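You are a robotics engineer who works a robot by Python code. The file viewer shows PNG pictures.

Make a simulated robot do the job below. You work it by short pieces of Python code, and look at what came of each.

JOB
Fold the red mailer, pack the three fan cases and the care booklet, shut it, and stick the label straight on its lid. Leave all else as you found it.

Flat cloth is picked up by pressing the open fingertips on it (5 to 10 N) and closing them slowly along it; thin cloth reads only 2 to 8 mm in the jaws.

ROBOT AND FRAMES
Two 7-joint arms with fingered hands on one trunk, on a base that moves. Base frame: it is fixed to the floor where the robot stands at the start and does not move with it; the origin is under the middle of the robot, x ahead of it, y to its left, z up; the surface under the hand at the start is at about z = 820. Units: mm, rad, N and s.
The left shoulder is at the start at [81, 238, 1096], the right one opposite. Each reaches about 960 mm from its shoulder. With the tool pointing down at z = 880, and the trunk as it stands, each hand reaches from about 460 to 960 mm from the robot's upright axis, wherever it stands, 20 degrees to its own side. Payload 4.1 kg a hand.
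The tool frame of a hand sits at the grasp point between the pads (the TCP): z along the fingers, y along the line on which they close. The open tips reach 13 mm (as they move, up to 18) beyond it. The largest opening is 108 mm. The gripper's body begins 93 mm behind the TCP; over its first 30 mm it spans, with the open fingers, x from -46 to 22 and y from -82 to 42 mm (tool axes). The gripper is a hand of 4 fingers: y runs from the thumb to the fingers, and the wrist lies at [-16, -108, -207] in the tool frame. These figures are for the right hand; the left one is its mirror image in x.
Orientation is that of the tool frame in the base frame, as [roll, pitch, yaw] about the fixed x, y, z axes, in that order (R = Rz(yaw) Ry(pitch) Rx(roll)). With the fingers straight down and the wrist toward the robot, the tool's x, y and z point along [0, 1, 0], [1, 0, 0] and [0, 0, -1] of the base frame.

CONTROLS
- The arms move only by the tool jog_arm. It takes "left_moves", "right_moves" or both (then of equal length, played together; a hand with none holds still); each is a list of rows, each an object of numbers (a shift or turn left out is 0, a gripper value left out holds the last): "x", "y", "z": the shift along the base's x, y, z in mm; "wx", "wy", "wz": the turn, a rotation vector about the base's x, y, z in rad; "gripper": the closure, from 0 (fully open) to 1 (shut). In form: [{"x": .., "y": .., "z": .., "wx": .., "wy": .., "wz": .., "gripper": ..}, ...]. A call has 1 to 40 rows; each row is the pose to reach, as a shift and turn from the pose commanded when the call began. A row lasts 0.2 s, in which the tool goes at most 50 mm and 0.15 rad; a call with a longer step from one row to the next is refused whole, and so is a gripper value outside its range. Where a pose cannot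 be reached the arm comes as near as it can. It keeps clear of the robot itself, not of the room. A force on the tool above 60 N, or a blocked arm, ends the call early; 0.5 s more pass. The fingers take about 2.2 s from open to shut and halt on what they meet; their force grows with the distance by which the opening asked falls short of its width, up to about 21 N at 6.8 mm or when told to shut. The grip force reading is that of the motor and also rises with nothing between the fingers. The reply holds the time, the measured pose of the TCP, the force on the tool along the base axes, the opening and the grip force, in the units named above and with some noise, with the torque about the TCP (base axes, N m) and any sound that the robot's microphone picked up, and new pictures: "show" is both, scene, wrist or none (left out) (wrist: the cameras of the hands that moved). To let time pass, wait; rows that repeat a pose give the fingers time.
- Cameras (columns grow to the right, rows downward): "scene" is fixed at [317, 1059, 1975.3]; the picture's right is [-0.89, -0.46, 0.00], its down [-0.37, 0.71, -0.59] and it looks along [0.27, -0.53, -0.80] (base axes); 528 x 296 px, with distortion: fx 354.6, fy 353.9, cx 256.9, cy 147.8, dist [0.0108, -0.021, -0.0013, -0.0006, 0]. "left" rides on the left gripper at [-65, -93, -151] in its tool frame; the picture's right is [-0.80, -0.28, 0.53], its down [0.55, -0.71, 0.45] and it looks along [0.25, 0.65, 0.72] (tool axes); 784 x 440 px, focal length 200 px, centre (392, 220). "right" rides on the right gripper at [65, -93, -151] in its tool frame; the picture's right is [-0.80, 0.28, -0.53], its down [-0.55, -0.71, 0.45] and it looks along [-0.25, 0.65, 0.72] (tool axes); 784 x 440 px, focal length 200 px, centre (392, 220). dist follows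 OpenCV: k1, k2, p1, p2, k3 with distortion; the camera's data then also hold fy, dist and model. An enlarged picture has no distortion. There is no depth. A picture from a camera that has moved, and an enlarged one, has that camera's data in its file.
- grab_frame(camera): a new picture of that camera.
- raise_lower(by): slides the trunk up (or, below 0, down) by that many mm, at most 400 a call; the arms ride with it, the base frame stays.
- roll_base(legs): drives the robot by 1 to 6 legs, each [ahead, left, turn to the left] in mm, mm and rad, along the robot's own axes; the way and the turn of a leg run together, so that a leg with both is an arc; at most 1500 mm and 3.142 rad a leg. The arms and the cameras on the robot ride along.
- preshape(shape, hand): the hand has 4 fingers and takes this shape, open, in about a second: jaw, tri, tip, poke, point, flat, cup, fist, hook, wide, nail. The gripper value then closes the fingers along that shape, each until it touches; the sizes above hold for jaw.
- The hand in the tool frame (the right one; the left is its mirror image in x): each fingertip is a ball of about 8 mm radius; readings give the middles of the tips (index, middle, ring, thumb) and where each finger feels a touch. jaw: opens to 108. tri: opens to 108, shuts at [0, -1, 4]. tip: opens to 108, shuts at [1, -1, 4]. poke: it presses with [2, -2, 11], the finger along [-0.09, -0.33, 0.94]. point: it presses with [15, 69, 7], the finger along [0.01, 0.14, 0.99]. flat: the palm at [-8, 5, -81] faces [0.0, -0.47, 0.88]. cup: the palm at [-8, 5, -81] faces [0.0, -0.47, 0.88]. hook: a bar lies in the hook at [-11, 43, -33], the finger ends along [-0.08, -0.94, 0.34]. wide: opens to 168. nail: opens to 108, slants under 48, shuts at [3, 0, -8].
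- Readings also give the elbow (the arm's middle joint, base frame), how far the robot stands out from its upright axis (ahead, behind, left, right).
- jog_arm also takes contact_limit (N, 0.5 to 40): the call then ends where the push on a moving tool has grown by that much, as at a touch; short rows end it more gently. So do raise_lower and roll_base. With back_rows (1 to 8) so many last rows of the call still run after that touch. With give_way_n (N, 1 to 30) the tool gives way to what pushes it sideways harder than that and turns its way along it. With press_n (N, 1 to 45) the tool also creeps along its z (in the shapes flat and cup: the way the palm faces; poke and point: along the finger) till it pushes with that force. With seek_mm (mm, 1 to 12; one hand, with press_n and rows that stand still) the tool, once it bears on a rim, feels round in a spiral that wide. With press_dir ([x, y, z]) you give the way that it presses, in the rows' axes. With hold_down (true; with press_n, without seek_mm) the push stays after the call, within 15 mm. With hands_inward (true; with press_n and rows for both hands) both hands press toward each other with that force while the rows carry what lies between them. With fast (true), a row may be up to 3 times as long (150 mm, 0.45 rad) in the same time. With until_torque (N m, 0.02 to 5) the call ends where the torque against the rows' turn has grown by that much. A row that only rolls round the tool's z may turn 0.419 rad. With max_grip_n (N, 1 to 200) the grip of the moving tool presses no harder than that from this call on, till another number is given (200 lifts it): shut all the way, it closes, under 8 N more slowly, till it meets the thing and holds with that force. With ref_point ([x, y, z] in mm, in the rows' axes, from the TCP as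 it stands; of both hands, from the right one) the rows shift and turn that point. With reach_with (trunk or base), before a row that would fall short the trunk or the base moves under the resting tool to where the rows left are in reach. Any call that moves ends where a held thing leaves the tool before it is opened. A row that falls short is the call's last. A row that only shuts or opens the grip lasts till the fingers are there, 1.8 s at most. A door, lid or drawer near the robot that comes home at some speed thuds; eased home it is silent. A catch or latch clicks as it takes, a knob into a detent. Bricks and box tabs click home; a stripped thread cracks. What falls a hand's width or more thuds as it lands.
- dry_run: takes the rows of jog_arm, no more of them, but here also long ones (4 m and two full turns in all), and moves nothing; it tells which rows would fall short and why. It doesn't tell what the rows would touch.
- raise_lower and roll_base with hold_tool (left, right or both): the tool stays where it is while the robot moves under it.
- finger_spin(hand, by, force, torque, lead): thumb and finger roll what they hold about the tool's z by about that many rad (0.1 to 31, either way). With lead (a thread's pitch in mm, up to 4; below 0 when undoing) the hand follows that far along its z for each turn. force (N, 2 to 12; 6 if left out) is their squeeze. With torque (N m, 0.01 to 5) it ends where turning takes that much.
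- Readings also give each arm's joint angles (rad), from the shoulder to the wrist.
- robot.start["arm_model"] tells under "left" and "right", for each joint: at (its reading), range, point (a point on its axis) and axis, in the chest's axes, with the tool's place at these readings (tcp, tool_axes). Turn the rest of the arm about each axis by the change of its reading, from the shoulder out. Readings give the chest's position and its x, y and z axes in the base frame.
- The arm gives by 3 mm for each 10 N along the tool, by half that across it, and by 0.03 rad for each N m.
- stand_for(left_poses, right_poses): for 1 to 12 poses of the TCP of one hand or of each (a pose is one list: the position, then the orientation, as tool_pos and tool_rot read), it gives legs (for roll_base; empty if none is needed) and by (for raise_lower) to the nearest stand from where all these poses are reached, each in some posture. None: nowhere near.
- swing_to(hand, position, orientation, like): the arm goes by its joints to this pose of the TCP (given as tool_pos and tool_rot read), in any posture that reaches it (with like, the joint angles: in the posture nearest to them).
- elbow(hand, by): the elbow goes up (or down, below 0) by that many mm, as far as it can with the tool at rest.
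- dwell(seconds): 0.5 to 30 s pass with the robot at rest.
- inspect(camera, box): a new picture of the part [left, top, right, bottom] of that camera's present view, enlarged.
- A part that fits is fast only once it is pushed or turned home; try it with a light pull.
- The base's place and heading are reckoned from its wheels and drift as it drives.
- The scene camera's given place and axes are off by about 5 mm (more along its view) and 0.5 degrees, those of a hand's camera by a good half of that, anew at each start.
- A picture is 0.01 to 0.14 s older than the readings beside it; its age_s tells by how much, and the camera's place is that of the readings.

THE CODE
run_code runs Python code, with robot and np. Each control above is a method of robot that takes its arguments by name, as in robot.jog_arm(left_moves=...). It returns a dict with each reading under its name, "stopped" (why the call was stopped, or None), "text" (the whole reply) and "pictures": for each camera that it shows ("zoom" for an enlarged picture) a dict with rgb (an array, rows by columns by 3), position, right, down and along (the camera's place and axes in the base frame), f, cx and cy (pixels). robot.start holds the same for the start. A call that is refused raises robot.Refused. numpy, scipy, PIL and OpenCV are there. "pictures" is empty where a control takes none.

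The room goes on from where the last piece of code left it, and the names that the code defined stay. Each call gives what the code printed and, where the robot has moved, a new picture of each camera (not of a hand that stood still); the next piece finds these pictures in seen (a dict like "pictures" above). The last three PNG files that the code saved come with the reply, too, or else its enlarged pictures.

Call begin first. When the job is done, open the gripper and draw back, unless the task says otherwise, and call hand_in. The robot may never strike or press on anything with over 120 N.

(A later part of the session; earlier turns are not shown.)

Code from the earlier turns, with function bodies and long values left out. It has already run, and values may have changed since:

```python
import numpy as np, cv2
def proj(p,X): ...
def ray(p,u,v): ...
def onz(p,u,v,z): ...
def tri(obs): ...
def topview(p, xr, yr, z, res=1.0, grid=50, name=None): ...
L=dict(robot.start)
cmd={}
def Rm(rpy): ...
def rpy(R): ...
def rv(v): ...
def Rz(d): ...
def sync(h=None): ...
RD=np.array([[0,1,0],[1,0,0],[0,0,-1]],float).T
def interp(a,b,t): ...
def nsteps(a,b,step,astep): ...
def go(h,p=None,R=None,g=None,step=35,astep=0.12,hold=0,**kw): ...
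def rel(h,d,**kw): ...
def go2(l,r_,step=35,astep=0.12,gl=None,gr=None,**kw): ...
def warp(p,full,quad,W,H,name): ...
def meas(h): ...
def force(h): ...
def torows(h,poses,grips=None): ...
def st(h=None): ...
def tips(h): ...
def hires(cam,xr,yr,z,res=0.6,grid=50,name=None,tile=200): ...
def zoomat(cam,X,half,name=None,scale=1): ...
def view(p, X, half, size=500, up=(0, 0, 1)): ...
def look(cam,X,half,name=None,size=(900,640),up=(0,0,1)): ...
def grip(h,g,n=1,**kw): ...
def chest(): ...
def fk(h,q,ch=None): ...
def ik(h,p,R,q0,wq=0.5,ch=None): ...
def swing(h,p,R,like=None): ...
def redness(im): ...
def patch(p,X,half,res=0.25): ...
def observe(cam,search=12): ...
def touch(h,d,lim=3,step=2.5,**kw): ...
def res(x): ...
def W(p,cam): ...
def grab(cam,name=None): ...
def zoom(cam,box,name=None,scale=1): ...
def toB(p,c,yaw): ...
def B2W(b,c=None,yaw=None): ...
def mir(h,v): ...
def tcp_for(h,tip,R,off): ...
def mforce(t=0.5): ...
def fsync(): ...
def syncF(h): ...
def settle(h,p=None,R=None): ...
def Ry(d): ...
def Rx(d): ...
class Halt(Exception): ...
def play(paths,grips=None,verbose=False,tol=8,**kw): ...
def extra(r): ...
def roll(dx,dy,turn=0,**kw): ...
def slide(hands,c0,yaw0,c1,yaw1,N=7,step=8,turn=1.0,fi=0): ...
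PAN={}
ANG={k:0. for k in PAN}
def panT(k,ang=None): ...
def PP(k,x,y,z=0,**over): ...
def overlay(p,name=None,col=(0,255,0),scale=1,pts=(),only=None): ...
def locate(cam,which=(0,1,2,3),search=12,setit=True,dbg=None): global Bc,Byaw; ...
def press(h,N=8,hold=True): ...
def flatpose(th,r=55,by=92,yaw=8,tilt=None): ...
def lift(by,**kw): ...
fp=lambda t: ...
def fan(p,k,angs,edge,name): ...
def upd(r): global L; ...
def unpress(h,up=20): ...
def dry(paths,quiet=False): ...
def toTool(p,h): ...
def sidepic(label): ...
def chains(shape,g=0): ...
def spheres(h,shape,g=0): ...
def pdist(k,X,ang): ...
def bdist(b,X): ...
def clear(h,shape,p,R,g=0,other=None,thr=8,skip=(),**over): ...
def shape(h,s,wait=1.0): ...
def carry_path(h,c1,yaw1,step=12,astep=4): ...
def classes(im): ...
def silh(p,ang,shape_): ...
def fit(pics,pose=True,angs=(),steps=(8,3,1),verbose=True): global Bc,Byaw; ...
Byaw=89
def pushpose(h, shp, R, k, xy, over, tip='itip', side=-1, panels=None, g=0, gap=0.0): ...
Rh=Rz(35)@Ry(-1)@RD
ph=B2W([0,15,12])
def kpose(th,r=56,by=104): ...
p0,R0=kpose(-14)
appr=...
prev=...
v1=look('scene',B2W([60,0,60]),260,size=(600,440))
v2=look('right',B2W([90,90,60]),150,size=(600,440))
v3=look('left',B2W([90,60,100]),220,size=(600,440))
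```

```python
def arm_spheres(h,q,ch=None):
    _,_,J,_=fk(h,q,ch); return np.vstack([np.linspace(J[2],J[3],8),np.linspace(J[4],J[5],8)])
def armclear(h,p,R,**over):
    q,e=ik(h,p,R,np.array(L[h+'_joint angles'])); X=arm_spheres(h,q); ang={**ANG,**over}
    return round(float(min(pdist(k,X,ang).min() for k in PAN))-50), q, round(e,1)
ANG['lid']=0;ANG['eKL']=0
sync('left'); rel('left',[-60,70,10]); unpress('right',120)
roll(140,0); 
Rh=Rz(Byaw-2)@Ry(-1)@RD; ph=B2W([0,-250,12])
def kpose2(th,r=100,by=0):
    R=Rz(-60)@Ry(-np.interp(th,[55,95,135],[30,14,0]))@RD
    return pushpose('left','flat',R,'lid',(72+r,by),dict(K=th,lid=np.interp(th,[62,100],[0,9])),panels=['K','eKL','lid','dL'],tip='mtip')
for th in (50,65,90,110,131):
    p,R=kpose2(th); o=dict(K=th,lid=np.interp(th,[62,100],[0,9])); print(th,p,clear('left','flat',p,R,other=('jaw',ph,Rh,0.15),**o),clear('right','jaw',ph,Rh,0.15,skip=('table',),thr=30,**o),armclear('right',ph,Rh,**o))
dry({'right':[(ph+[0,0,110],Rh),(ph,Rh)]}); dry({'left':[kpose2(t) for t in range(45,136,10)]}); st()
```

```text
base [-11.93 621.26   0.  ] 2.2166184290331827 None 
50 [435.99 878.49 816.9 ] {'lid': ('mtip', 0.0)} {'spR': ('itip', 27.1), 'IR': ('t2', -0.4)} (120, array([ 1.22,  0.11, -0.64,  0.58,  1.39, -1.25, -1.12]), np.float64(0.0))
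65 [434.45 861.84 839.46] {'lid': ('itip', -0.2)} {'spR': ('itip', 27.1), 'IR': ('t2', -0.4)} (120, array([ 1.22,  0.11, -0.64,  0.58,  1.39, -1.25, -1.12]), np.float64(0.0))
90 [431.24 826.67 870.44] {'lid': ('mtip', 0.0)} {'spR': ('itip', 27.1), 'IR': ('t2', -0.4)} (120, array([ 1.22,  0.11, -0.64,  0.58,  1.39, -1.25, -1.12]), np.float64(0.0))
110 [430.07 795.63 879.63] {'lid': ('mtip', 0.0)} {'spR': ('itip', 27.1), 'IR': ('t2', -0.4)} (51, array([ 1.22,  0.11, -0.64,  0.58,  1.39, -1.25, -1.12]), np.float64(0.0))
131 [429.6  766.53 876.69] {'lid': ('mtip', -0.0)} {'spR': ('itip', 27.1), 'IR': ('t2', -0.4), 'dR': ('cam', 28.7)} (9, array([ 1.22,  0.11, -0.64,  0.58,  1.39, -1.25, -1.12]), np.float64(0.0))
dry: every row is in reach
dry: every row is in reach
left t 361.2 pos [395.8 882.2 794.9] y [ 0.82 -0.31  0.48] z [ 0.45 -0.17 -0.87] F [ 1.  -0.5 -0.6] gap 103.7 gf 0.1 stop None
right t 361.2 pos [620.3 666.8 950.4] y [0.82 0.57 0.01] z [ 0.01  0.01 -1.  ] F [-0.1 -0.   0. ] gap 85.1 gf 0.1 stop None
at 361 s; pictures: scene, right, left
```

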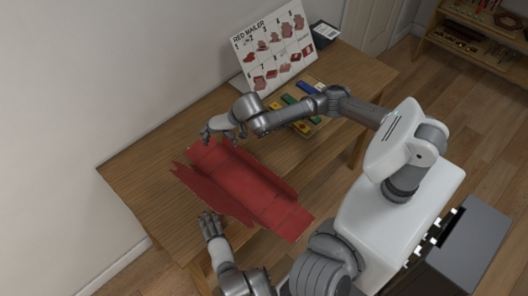

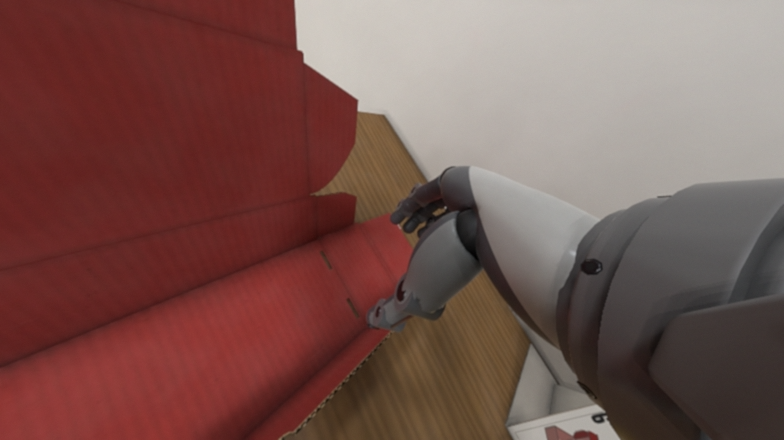

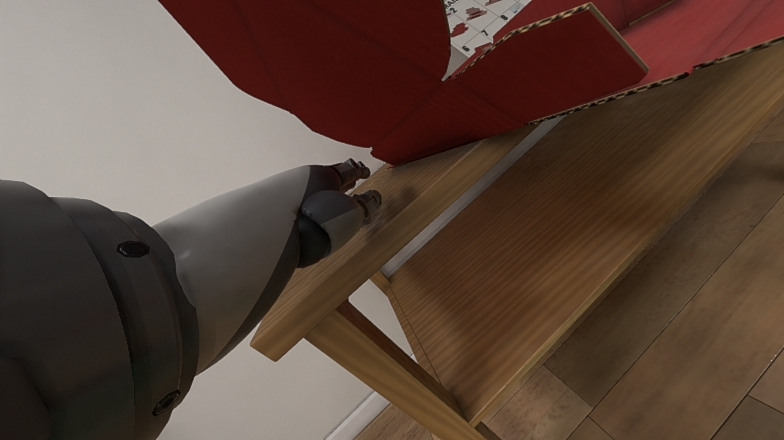

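```python
go('left',*kpose2(45),step=20); roll(15,-100,hold_tool='both')
locate('right',which=(2,3))
Rh=Rz(Byaw-2)@Ry(-1)@RD; ph=B2W([0,-250,12])
print(armclear('right',ph,Rh,K=131,lid=9))
assert dry({'right':[(ph+[0,0,110],Rh),(ph,Rh)]}) and dry({'left':[kpose2(t) for t in range(45,136,10)]})
go('right',ph+[0,0,110],Rh,g=0.15); go('right',ph+[0,0,10],Rh,step=20); press('right',26)
overlay(look('scene',B2W([0,-50,60]),260,size=(600,440)),'a.png',scale=1.5)
```

```text
base [  3.88 522.99   0.  ] 1.4144775158500291 None 
 slot 2 0.96 [ 1.  -1.5]
 slot 3 0.98 [ 1.   -1.75]
right -> [497.88 665.31] 92.85
(26, array([ 1.36, -0.05, -0.84,  0.37,  1.58, -1.09, -1.12]), np.float64(12.4))
dry: right hand would fall short: row 2 (row 2: the arm is stretched; short by 61.0 mm and 0.0 rad; the last pose is in reach with the trunk moved by -100.0 mm; with reach_with the robot looks for a place from which the rows are in reach)
Traceback (most recent call last):
  File "code54", line 6, in <module>
    assert dry({'right':[(ph+[0,0,110],Rh),(ph,Rh)]}) and dry({'left':[kpose2(t) for t in range(45,136,10)]})
           ^^^^^^^^^^^^^^^^^^^^^^^^^^^^^^^^^^^^^^^^^^^^^^^^^^^^^^^^^^^^^^^^^^^^^^^^^^^^^^^^^^^^^^^^^^^^^^^^^^
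AssertionError
at 367 s; pictures: scene, left, 914_zoom.png, 917_zoom.png
```

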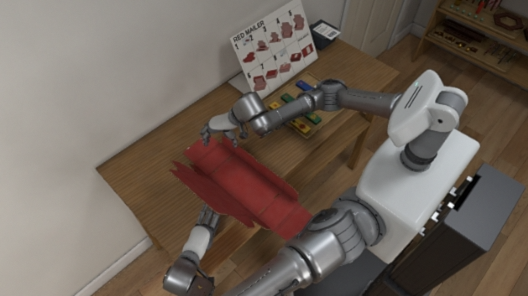

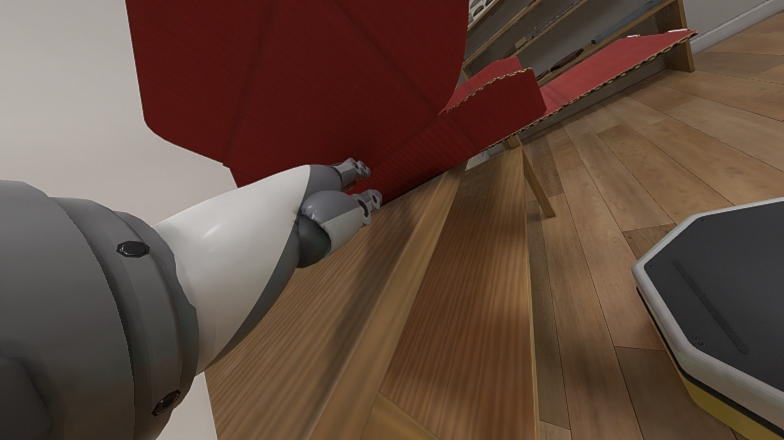

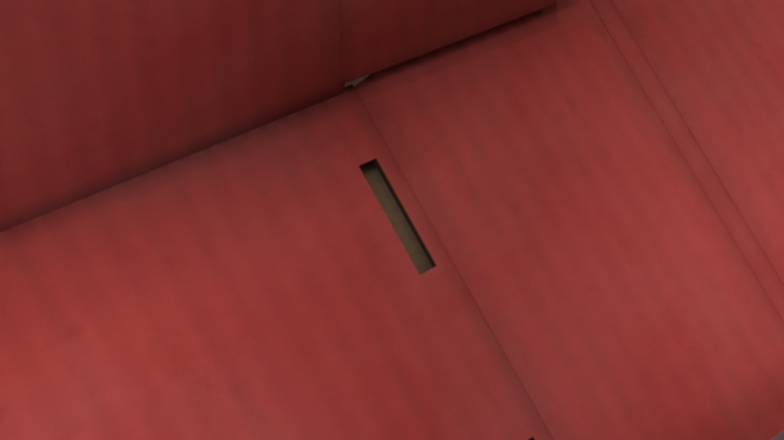

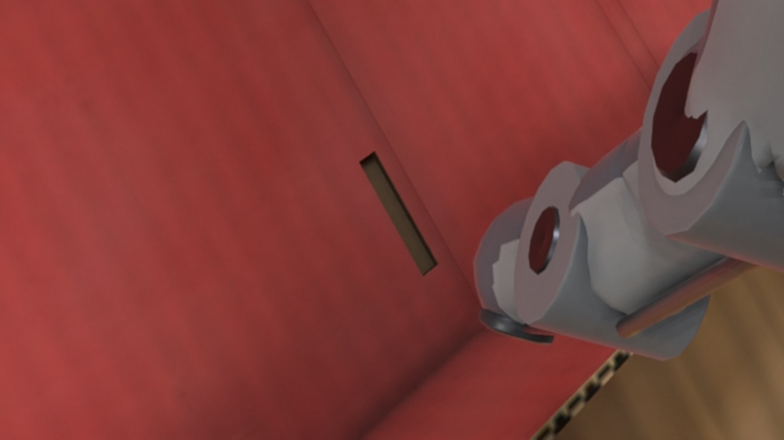

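```python
roll(15,0,15,hold_tool='both'); lift(-40,hold_tool='both')
locate('right',which=(2,3))
Rh=Rz(Byaw-2)@Ry(-1)@RD; ph=B2W([0,-250,12])
print(armclear('right',ph,Rh,K=131,lid=9))
assert dry({'right':[(ph+[0,0,110],Rh),(ph,Rh)]}) and dry({'left':[kpose2(t) for t in range(45,136,10)]})
go('right',ph+[0,0,110],Rh,g=0.15); go('right',ph+[0,0,10],Rh,step=20); press('right',26)
overlay(look('scene',B2W([0,-50,60]),260,size=(600,440)),'a.png',scale=1.5)
```

```text
base [ 16.51 521.5    0.  ] 16.65515486632993 None 
trunk 1168.2 None
 slot 2 0.96 [-1.5 -0.5]
 slot 3 0.97 [-1.25 -0.25]
right -> [498.3  664.36] 92.67
(32, array([ 0.98,  0.41, -0.63,  1.23,  1.27, -1.27, -0.62]), np.float64(0.0))
dry: every row is in reach
dry: every row is in reach
right t 377.0 pos [747.4 678.3 833.5] y [-0.01  1.    0.02] z [ 0.01  0.02 -1.  ] F [-2.5 -1.4 25.9] gap 90.8 gf 0.0 stop None
at 377 s; pictures: scene, right, a.png
```

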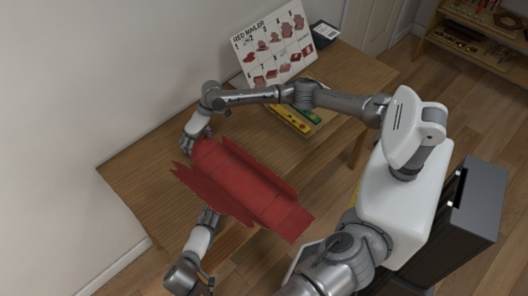

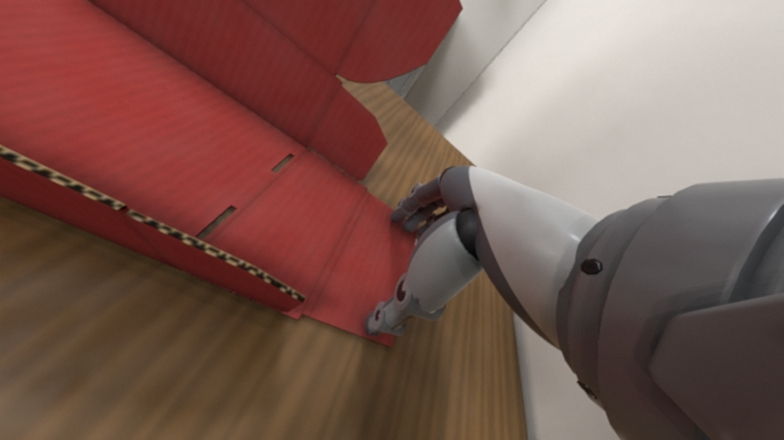

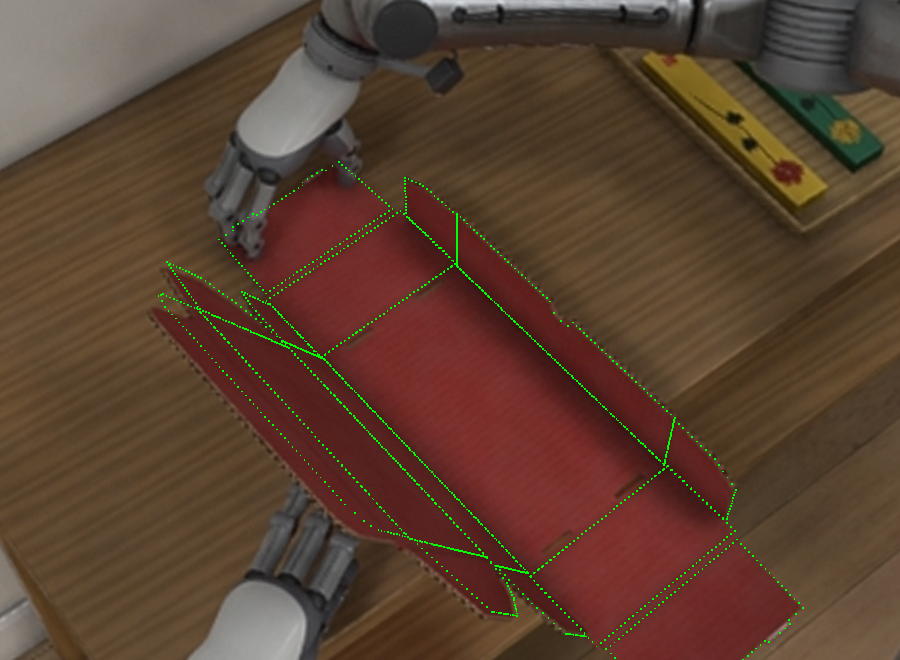

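```python
kp=lambda t: kpose2(t,r=np.interp(t,[55,130],[115,95]))
sync('left'); go('left',*kp(50),step=12); prev=50
for th in (90,115):
    play({'left':[kp(t) for t in np.linspace(prev,th,10)[1:]]}); f=mforce(0.5); print(th,f['left'],f['right'],L.get('left_touch')); prev=th
ANG['K']=115; ANG['lid']=9
v1=look('scene',B2W([0,0,60]),260,size=(600,440)); v2=look('right',B2W([30,-100,50]),130,size=(600,440))
fit([v1,v2],pose=True,angs=['K','lid']); overlay(v1,'a.png',scale=1.5); overlay(v2,'b.png',scale=1.5)
```

```text
90 [-0.06  1.   -0.67] [-3.53 -5.36 27.31] [[-18.5, 112.1, -26.5], None, None, None]
115 [-0.77  2.02  0.11] [-1.67 -4.44 25.67] [None, [7.2, 123.3, -19.0], None, None]
fit [498.3  665.36] 93.3 {'K': 117.6, 'lid': 1.4}
at 384 s; pictures: scene, left, a.png, b.png
```

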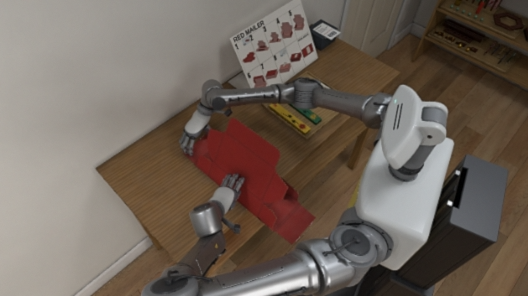

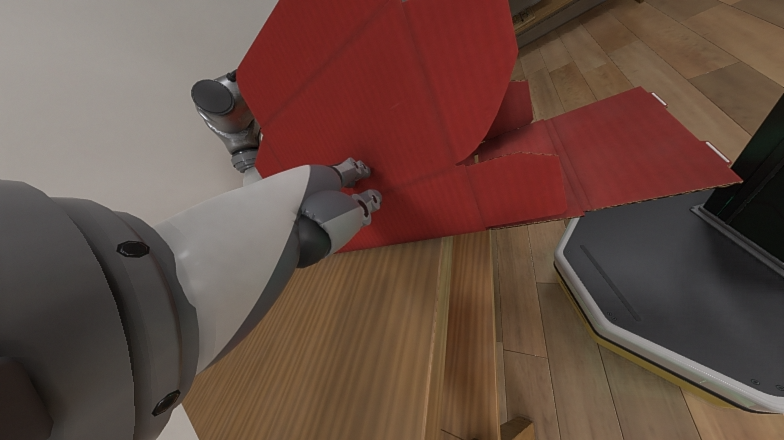

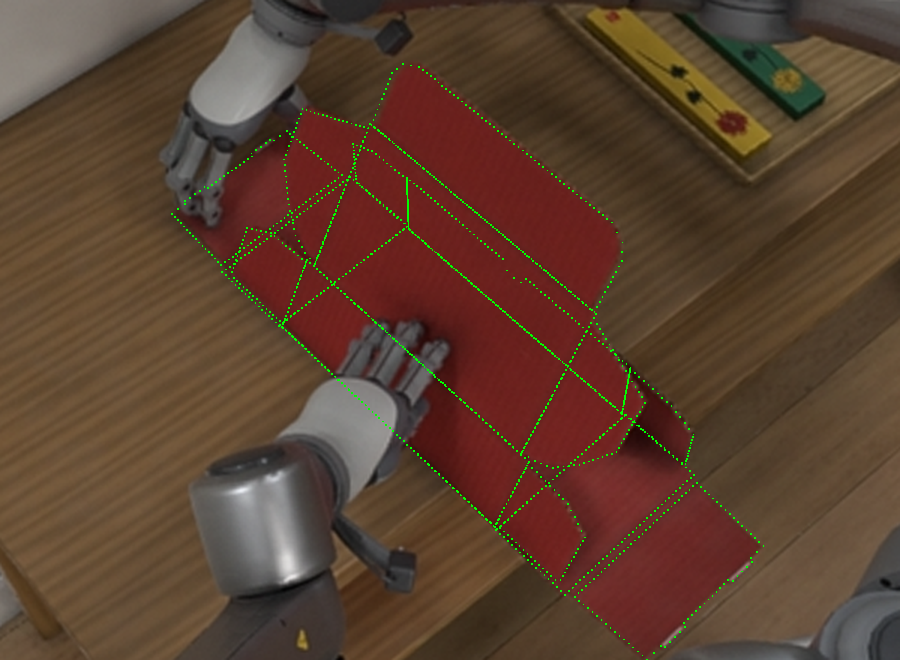

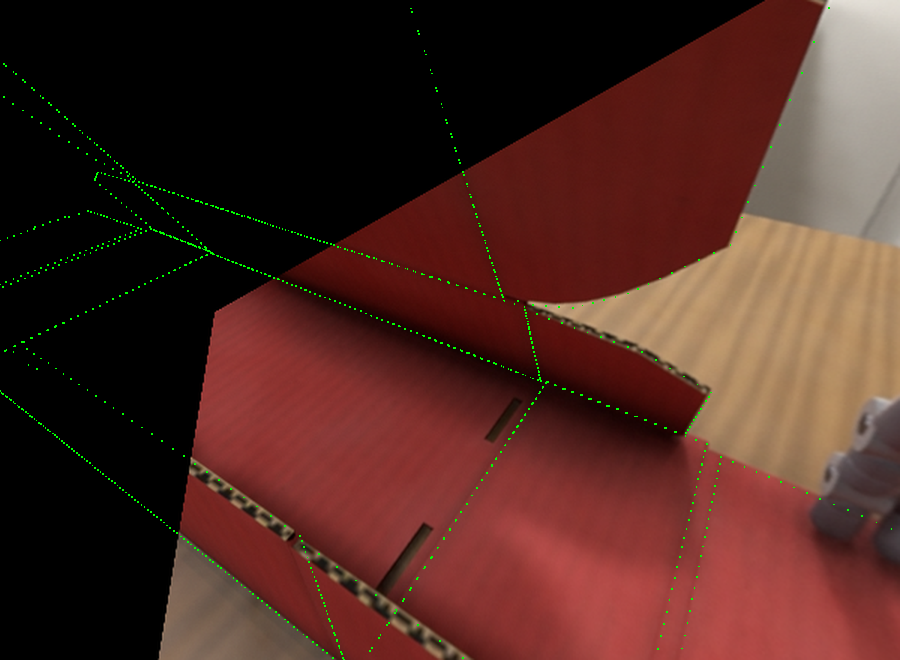

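```python
play({'left':[kp(t) for t in np.linspace(115,125.5,5)[1:]]+[kp(125.5)]*2})
ANG['K']=128
v1=look('scene',B2W([0,0,60]),260,size=(600,440)); v2=look('right',B2W([30,-100,50]),130,size=(600,440))
fit([v1,v2],pose=True,angs=['K','lid'])
play({'left':[kp(t) for t in np.linspace(125.5,72,16)[1:]]}); upd(robot.dwell(seconds=1.5))
ANG['K']=90; ANG['lid']=0
v1=look('scene',B2W([0,0,60]),260,size=(600,440)); v2=look('right',B2W([30,-100,50]),130,size=(600,440)); v3=look('left',B2W([60,80,80]),150,size=(600,440))
fit([v1,v2,v3],pose=True,angs=['K','lid','F']); overlay(v1,'a.png',scale=1.5); overlay(v2,'b.png',scale=1.5); overlay(v3,'c.png',scale=1.5)
```

```text
fit [497.9  665.76] 93.4 {'K': 128.0, 'lid': 1.8}
fit [498.3  664.76] 93.0 {'K': 89.4, 'lid': 0.6, 'F': 90.0}
at 391 s; pictures: scene, left, a.png, b.png, c.png
```

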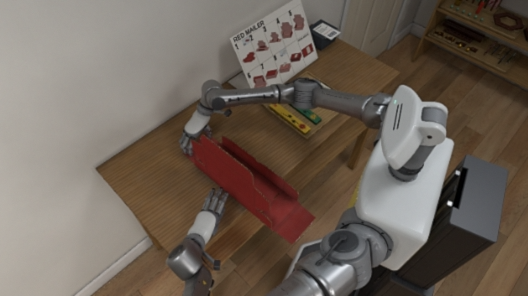

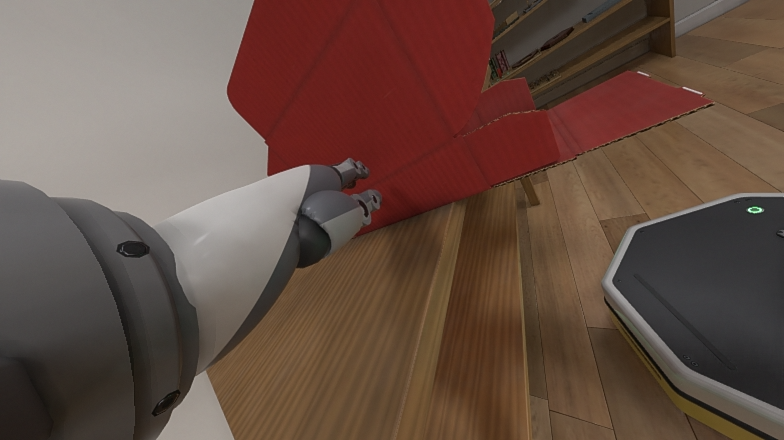

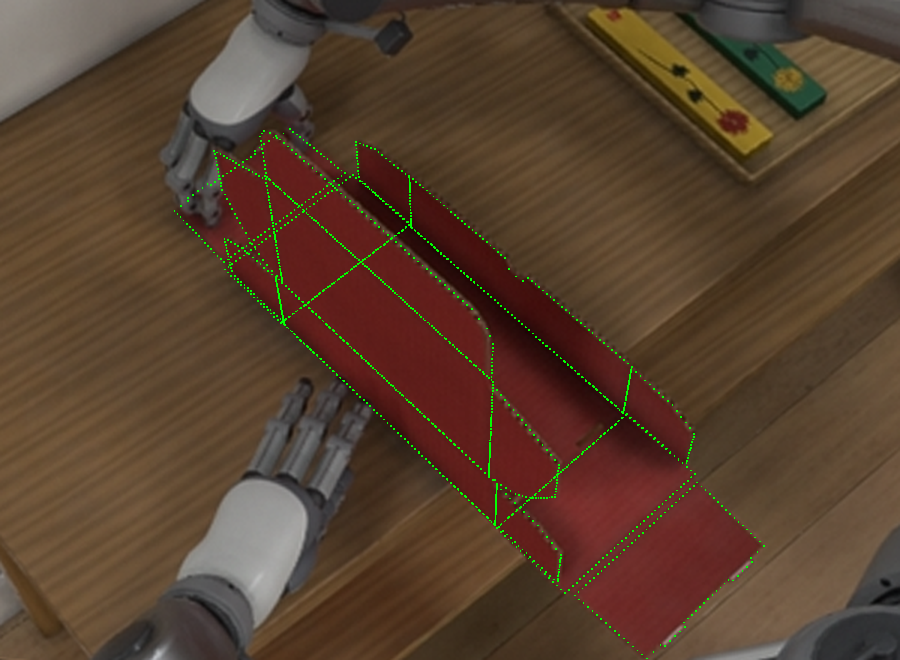

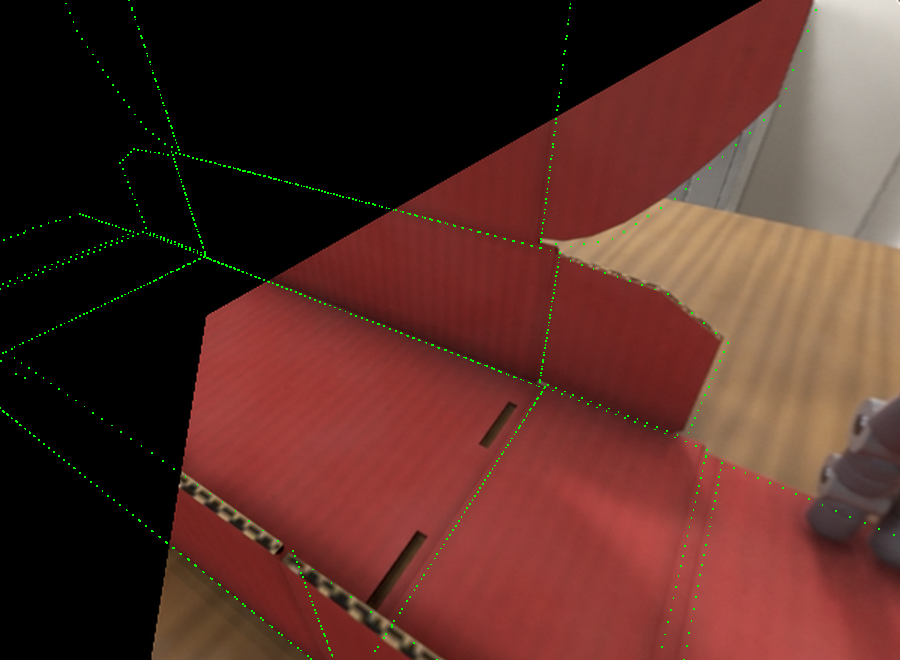

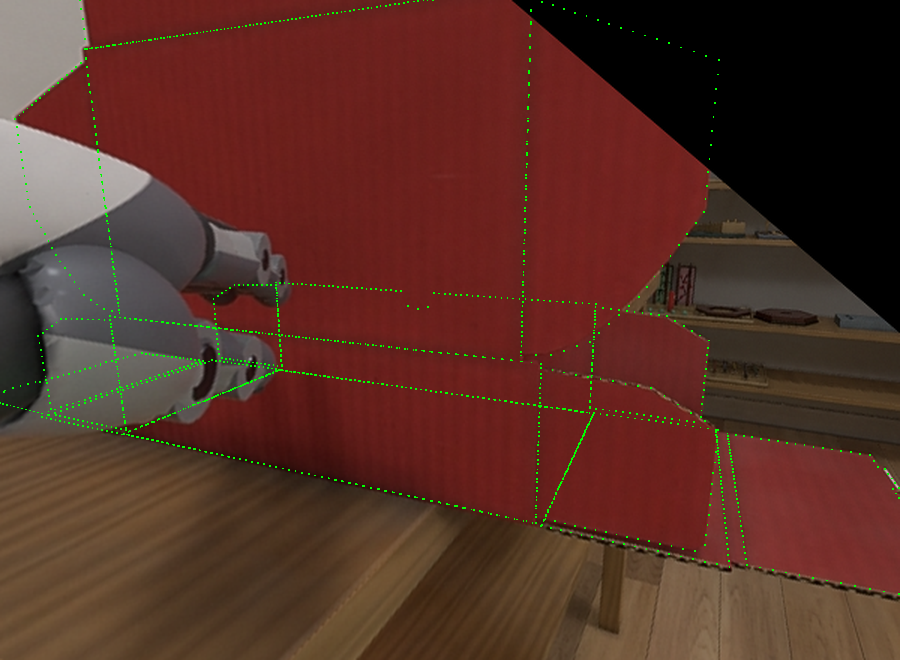

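```python
ANG['lid']=0.5
sync('left'); rel('left',[-20,80,20]); unpress('right',150); rel('right',[-60,-120,0])
roll(-166,-30,8); lift(20)
shape('left','point')
Rh=Rz(Byaw-8)@Ry(-1)@RD; ph=B2W([3,-45,12]); gh=0.35
def earpose(h,k,th,r=48,z=26,yaws=(20,0),tilt=22):
    s=1 if k[-1]=='L' else -1; f=-1 if k[1]=='F' else 1
    R=Rz(np.interp(th,[0,128],yaws))@Ry(-tilt)@RD
    return pushpose(h,'point',R,k,(f*(72+z),s*(126+r)),{k:th})
for k,yaws in(('eFL',(22,-5)),('eKL',(-20,30))):
    for th in(-15,0,45,90,128):
        p,R=earpose('left',k,th,yaws=yaws); print(k,th,p,clear('left','point',p,R,other=('jaw',ph,Rh,gh),thr=12,**{k:th}))
    dry({'left':[earpose('left',k,th,yaws=yaws) for th in range(-15,135,15)]})
print(clear('right','jaw',ph,Rh,gh,thr=20)); dry({'right':[(ph+[0,0,110],Rh),(ph,Rh)]}); st()
```

```text
base [-144.73  482.92    0.  ] 24.79115555718762 None 
trunk 1185.2 None
eFL -15 [270.29 552.54 822.56] {'eFL': ('i1', -0.1)}
eFL 0 [265.41 565.38 822.56] {'eFL': ('itip', 0.0)}
eFL 45 [270.55 612.87 822.56] {'eFL': ('itip', 0.0)}
eFL 90 [301.84 645.4  822.56] {'eFL': ('itip', 0.0)}
eFL 128 [335.73 651.03 822.56] {'eFL': ('itip', 0.0)}
dry: every row is in reach
eKL -15 [270.15 784.38 822.34] {'eKL': ('i1', -0.2)}
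eKL 0 [266.85 772.07 822.47] {'eKL': ('itip', 0.0)}
eKL 45 [268.33 718.2  822.85] {'eKL': ('itip', -0.0)}
eKL 90 [298.25 680.09 823.07] {'eKL': ('itip', -0.0)}
eKL 128 [332.   670.08 823.02] {'eKL': ('itip', 0.0)}
dry: every row is in reach
{'base': ('t2', -0.3), 'F': ('t0', 13.2), 'K': ('m0', 5.5), 'lid': ('m0', 12.9), 'table': ('t2', 1.3)}
dry: every row is in reach
left t 401.8 pos [190.8 948.8 898.3] y [ 0.57 -0.72  0.39] z [ 0.24 -0.31 -0.92] F [-0.3  0.7  1. ] gap 0.3 gf 0.0 stop None
right t 401.8 pos [514.5 607.9 998. ] y [-0.15  0.99  0.02] z [-0.01  0.02 -1.  ] F [ 0.4 -0.8  0. ] gap 90.2 gf 0.1 stop None
at 402 s; pictures: scene, right, left
```

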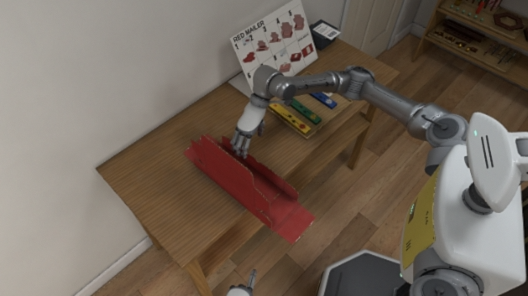

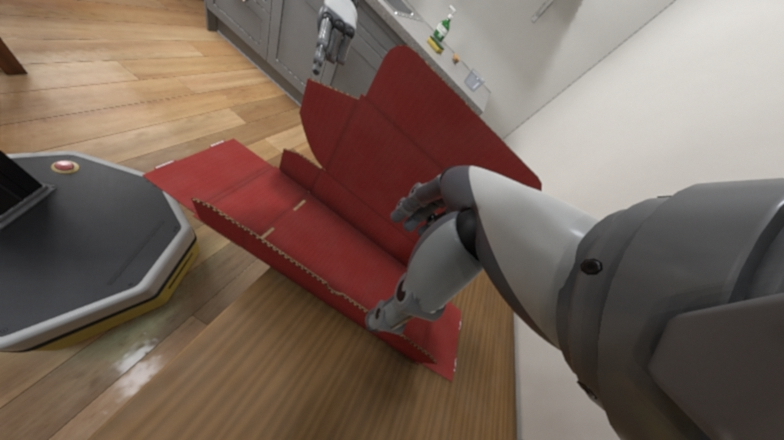

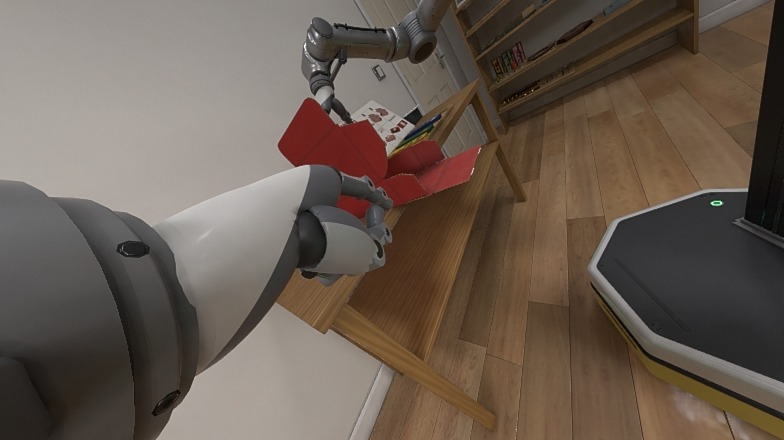

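```python
sync(); locate('right',which=(0,1))
Rh=Rz(Byaw-15)@Ry(-1)@RD; ph=B2W([-2,-45,12]); gh=0.38
print(clear('right','jaw',ph,Rh,gh,thr=20))
go('right',ph+[0,0,130],Rh,g=gh); settle('right'); go('right',ph+[0,0,10],Rh,step=20); press('right',15)
ek=lambda t: earpose('left','eKL',t,yaws=(-20,30))
p,R=ek(-20); sync('left'); go('left',p+[-50,30,10],R); settle('left'); go('left',p,R,step=15)
ANG['K']=89.5
play({'left':[ek(t) for t in np.linspace(-20,90,19)[1:]]}); print(mforce(),L.get('left_touch'))
ANG['eKL']=90
v2=look('right',B2W([20,120,30]),90); overlay(v2,'a.png')
```

```text
slot 0 0.99 [ 1.5 -1.5]
 slot 1 0.77 [ 3.   -1.25]
right -> [499.58 666.67] 92.82
{'base': ('t2', -0.2), 'F': ('t0', 9.6), 'K': ('m0', 13.7), 'lid': ('m0', 19.9), 'table': ('t2', 1.4)}
right t 408.5 pos [545.  668.2 834.2] y [0.21 0.98 0.01] z [ 0.01  0.01 -1.  ] F [-0.5  0.6 16.1] gap 68.2 gf 5.3 stop None
{'left': array([-0.75, -0.48,  0.19]), 'right': array([-1.39,  0.27, 14.86])} [[-20.9, 73.1, 6.1], None, None, None]
at 418 s; pictures: scene, right, left, a.png
```

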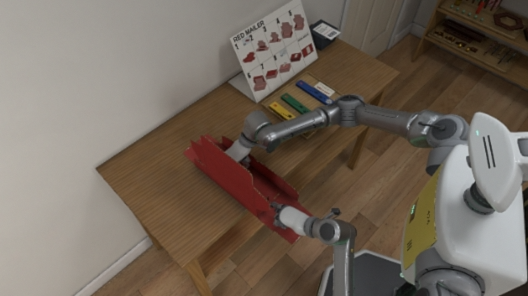

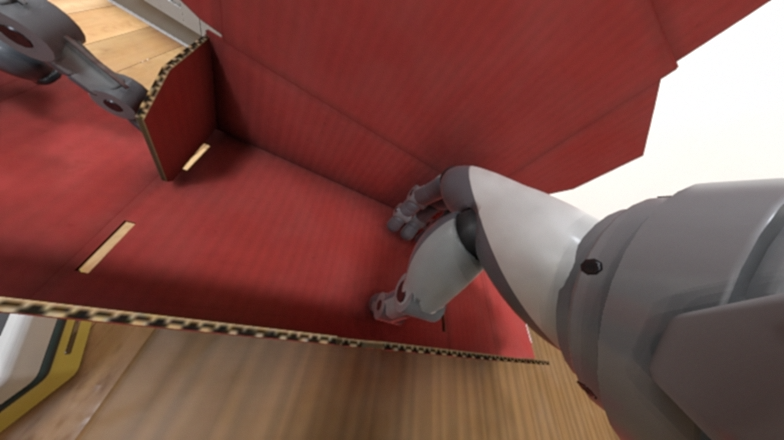

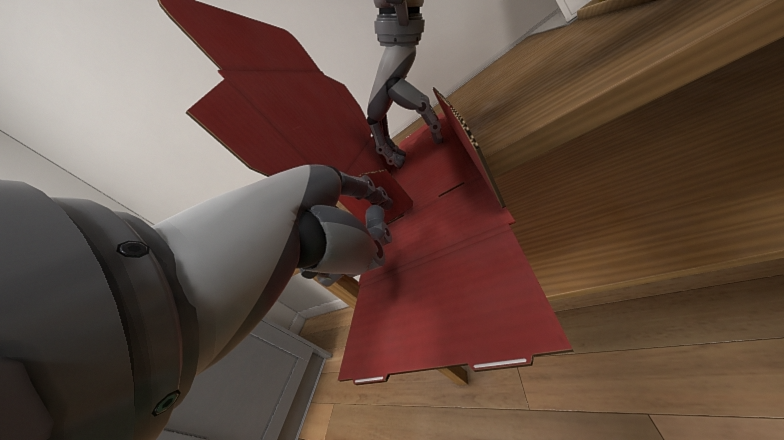

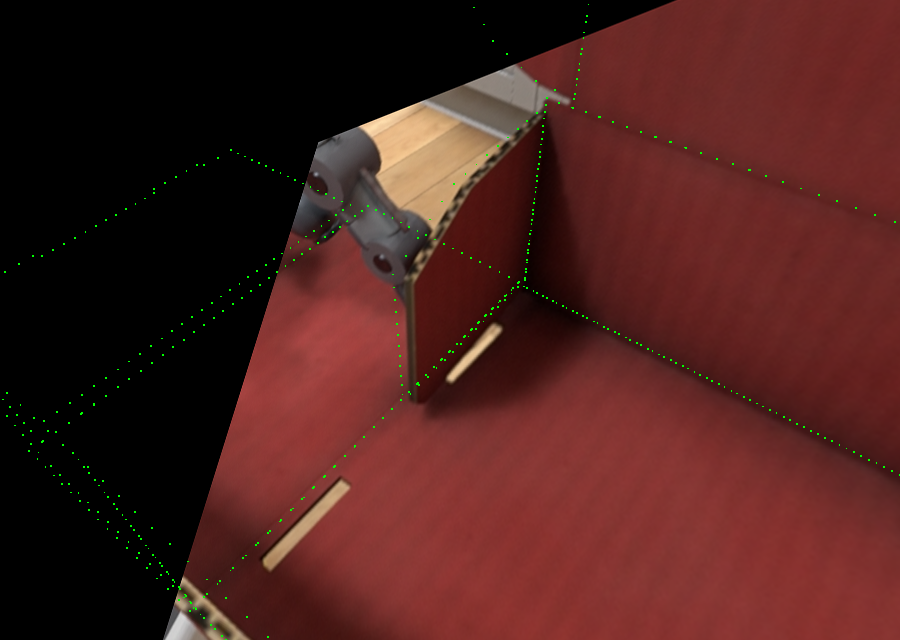

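```python
play({'left':[ek(t) for t in np.linspace(90,120,7)[1:]]+[ek(120)]*2})
fan(look('right',B2W([20,115,30]),70),'eKL',range(80,141,10),[(127,193.5),(78.5,193.5)],'a.png')
play({'left':[ek(t) for t in np.linspace(120,60,9)[1:]]}); upd(robot.dwell(seconds=1))
fan(look('right',B2W([20,115,30]),70),'eKL',range(70,111,5),[(127,193.5),(78.5,193.5)],'b.png')
```

```text
at 423 s; pictures: scene, left, a.png, b.png
```

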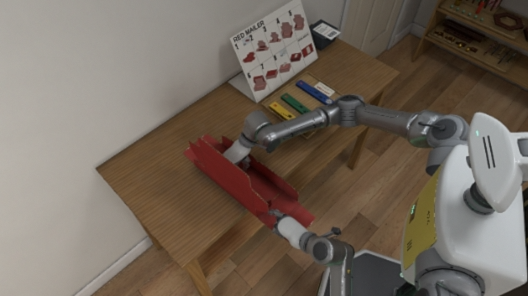

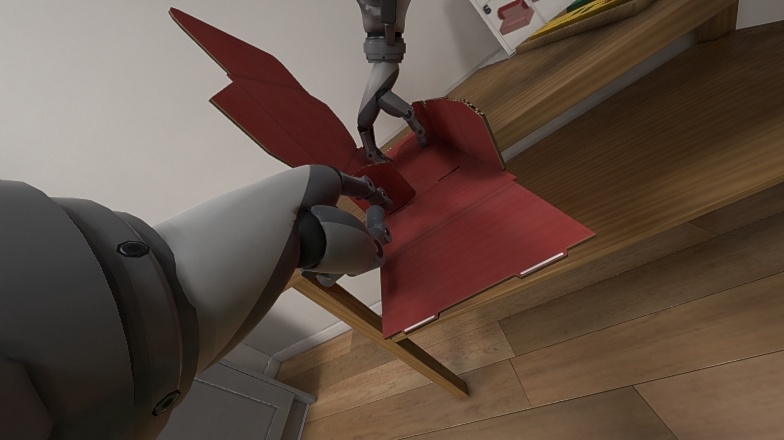

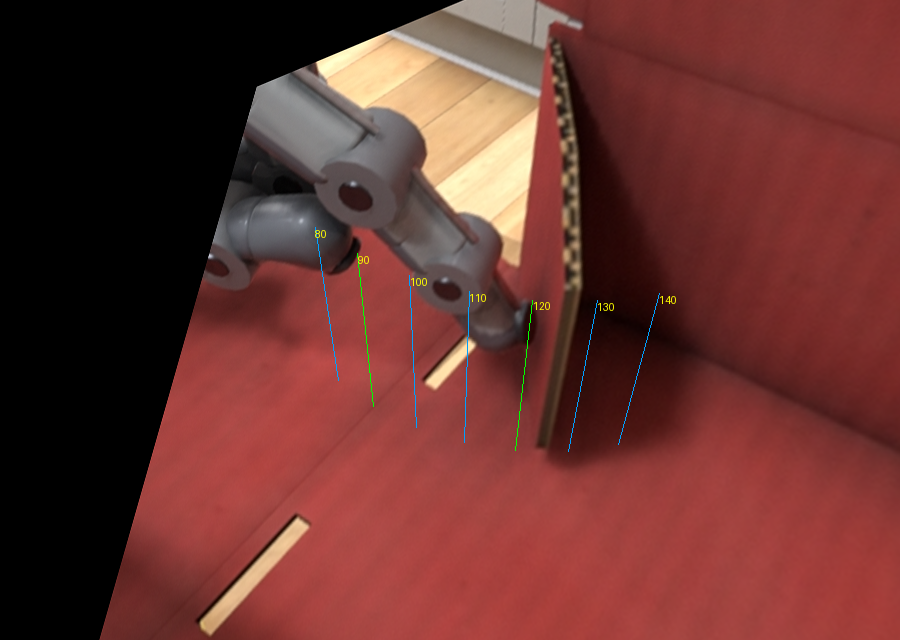

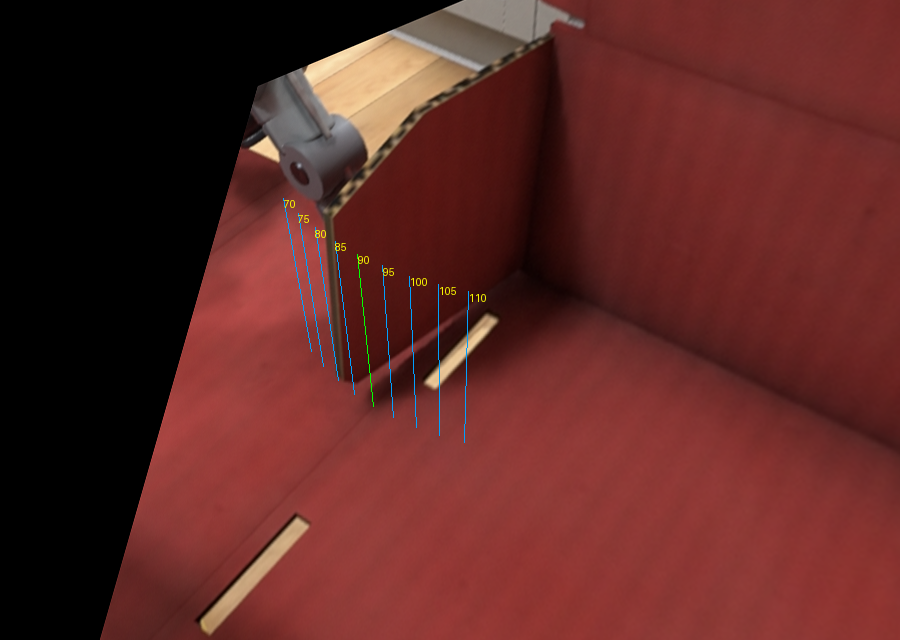

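```python
play({'left':[ek(t) for t in np.linspace(60,131,13)[1:]]+[ek(131)]*2})
fan(look('right',B2W([20,115,30]),70),'eKL',range(80,151,10),[(127,193.5),(78.5,193.5)],'a.png')
play({'left':[ek(t) for t in np.linspace(131,80,9)[1:]]}); rel('left',[-25,0,10],step=10); upd(robot.dwell(seconds=1))
v1=look('scene',B2W([0,0,60]),260,size=(600,440)); v2=look('right',B2W([20,100,60]),130,size=(600,440)); v3=look('left',B2W([30,80,100]),170,size=(600,440))
fit([v1,v2,v3],pose=False,angs=['K','lid','F'])
fan(look('right',B2W([20,115,30]),70),'eKL',range(70,111,5),[(127,193.5),(78.5,193.5)],'b.png'); overlay(v3,'c.png',scale=1.5)
```

```text
fit [499.58 666.67] 92.8 {'K': 79.5, 'lid': 7.5, 'F': 89.4}
at 430 s; pictures: scene, left, a.png, b.png, c.png
```

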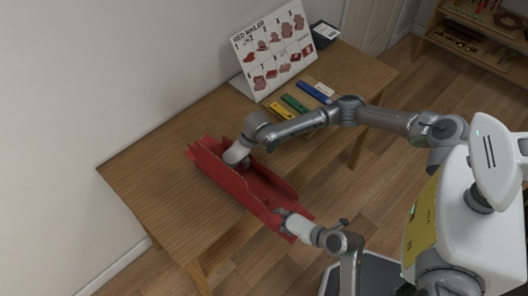

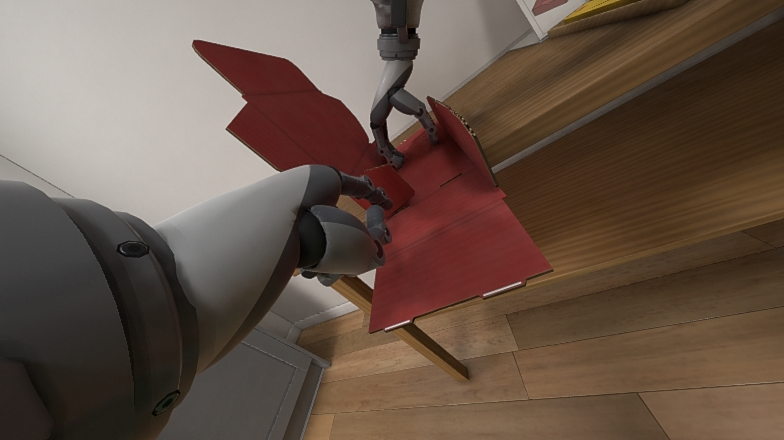

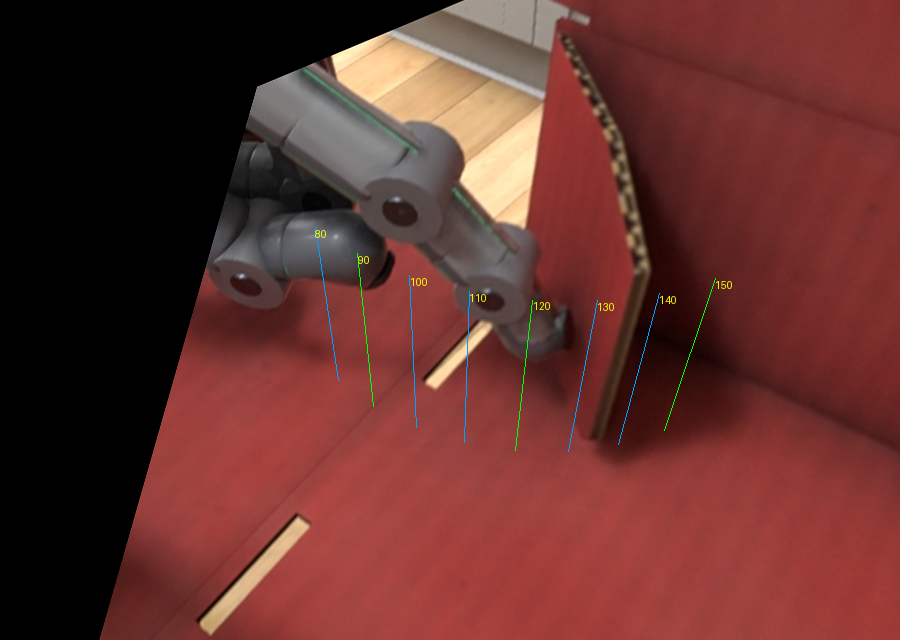

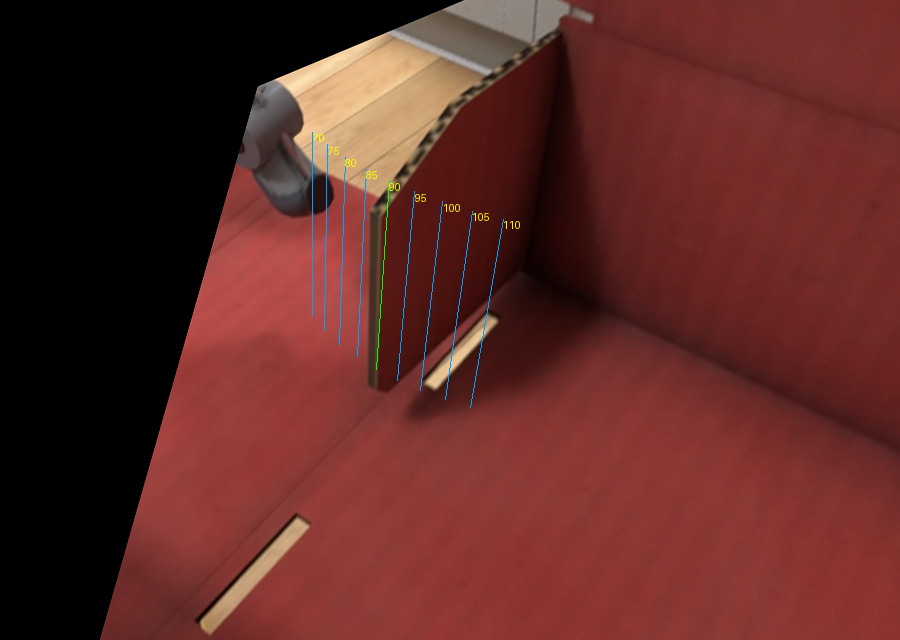

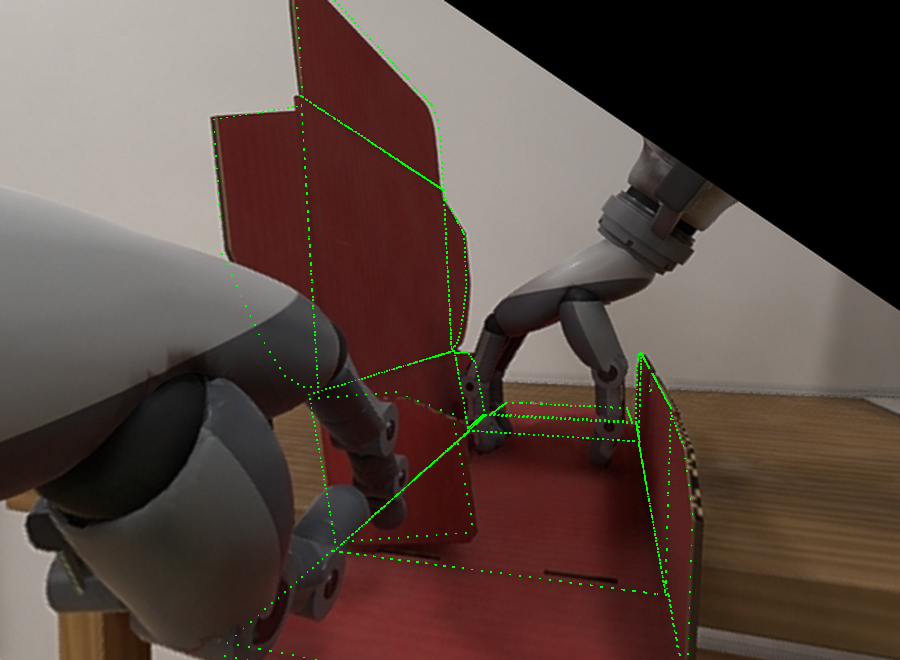

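```python
ANG['K']=84; ANG['lid']=1
ef=lambda t: earpose('left','eFL',t,yaws=(22,-10),z=23)
p,R=ef(-22)
way=[(cmd['left'][0]+[-70,0,15],cmd['left'][1]),(p+[-60,0,15],R),(p,R)]
for a_,b_ in zip([cmd['left']]+way[:-1],way): print([clear('left','point',*interp(a_,b_,t),thr=10) for t in(0.25,0.5,0.75,1)])
assert dry({'left':way+[ef(t) for t in range(-20,135,15)]})
for w in way[:2]: go('left',*w,step=25)
settle('left'); go('left',p,R,step=15)
play({'left':[ef(t) for t in np.linspace(-22,128,26)[1:]]+[ef(128)]*2}); print(mforce(),L.get('left_touch'))
fan(look('right',B2W([-30,115,30]),70),'eFL',range(80,151,10),[(-128,193.5),(-79,193.5)],'a.png')
play({'left':[ef(t) for t in np.linspace(128,80,9)[1:]]}); rel('left',[-25,0,10],step=10); upd(robot.dwell(seconds=1))
ANG['eFL']=90
fan(look('right',B2W([-30,115,30]),70),'eFL',range(70,111,5),[(-128,193.5),(-79,193.5)],'b.png')
```

```text
[{}, {}, {}, {}]
[{}, {}, {}, {}]
[{}, {}, {}, {}]
dry: left hand would fall short: row 2 (row 2: the arm would meet the robot's body; short by 3.0 mm and 0.0 rad; another posture of the arm reaches the last pose; with reach_with the robot looks for a place from which the rows are in reach)
Traceback (most recent call last):
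  File "code62", line 7, in <module>
    assert dry({'left':way+[ef(t) for t in range(-20,135,15)]})
           ~~~^^^^^^^^^^^^^^^^^^^^^^^^^^^^^^^^^^^^^^^^^^^^^^^^^
AssertionError
at 430 s; pictures: scene
```

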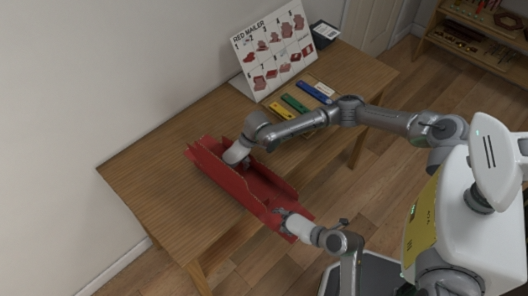

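```python
way=[(cmd['left'][0]+[-55,0,15],cmd['left'][1]),(p+[-38,0,15],R),(p,R)]
for a_,b_ in zip([cmd['left']]+way[:-1],way): print([clear('left','point',*interp(a_,b_,t),thr=10) for t in(0.25,0.5,0.65,0.75,0.85,1)])
assert dry({'left':way+[ef(t) for t in range(-20,135,15)]})
for w in way[:2]: go('left',*w,step=25)
settle('left'); go('left',p,R,step=15)
play({'left':[ef(t) for t in np.linspace(-22,128,26)[1:]]+[ef(128)]*2}); print(mforce(),L.get('left_touch'))
fan(look('right',B2W([-30,115,30]),70),'eFL',range(80,151,10),[(-128,193.5),(-79,193.5)],'a.png')
play({'left':[ef(t) for t in np.linspace(128,80,9)[1:]]}); rel('left',[-25,0,10],step=10); upd(robot.dwell(seconds=1))
ANG['eFL']=90
fan(look('right',B2W([-30,115,30]),70),'eFL',range(70,111,5),[(-128,193.5),(-79,193.5)],'b.png')
```

```text
[{}, {}, {}, {}, {}, {}]
[{}, {}, {}, {'eFL': ('itip', 6.9)}, {'eFL': ('itip', 6.3)}, {}]
[{}, {}, {}, {}, {}, {}]
dry: every row is in reach
{'left': array([-0.95,  0.34,  0.1 ]), 'right': array([-0.34, -0.24, 14.44])} [[-20.1, 74.6, 5.8], None, None, None]
at 445 s; pictures: scene, left, a.png, b.png
```

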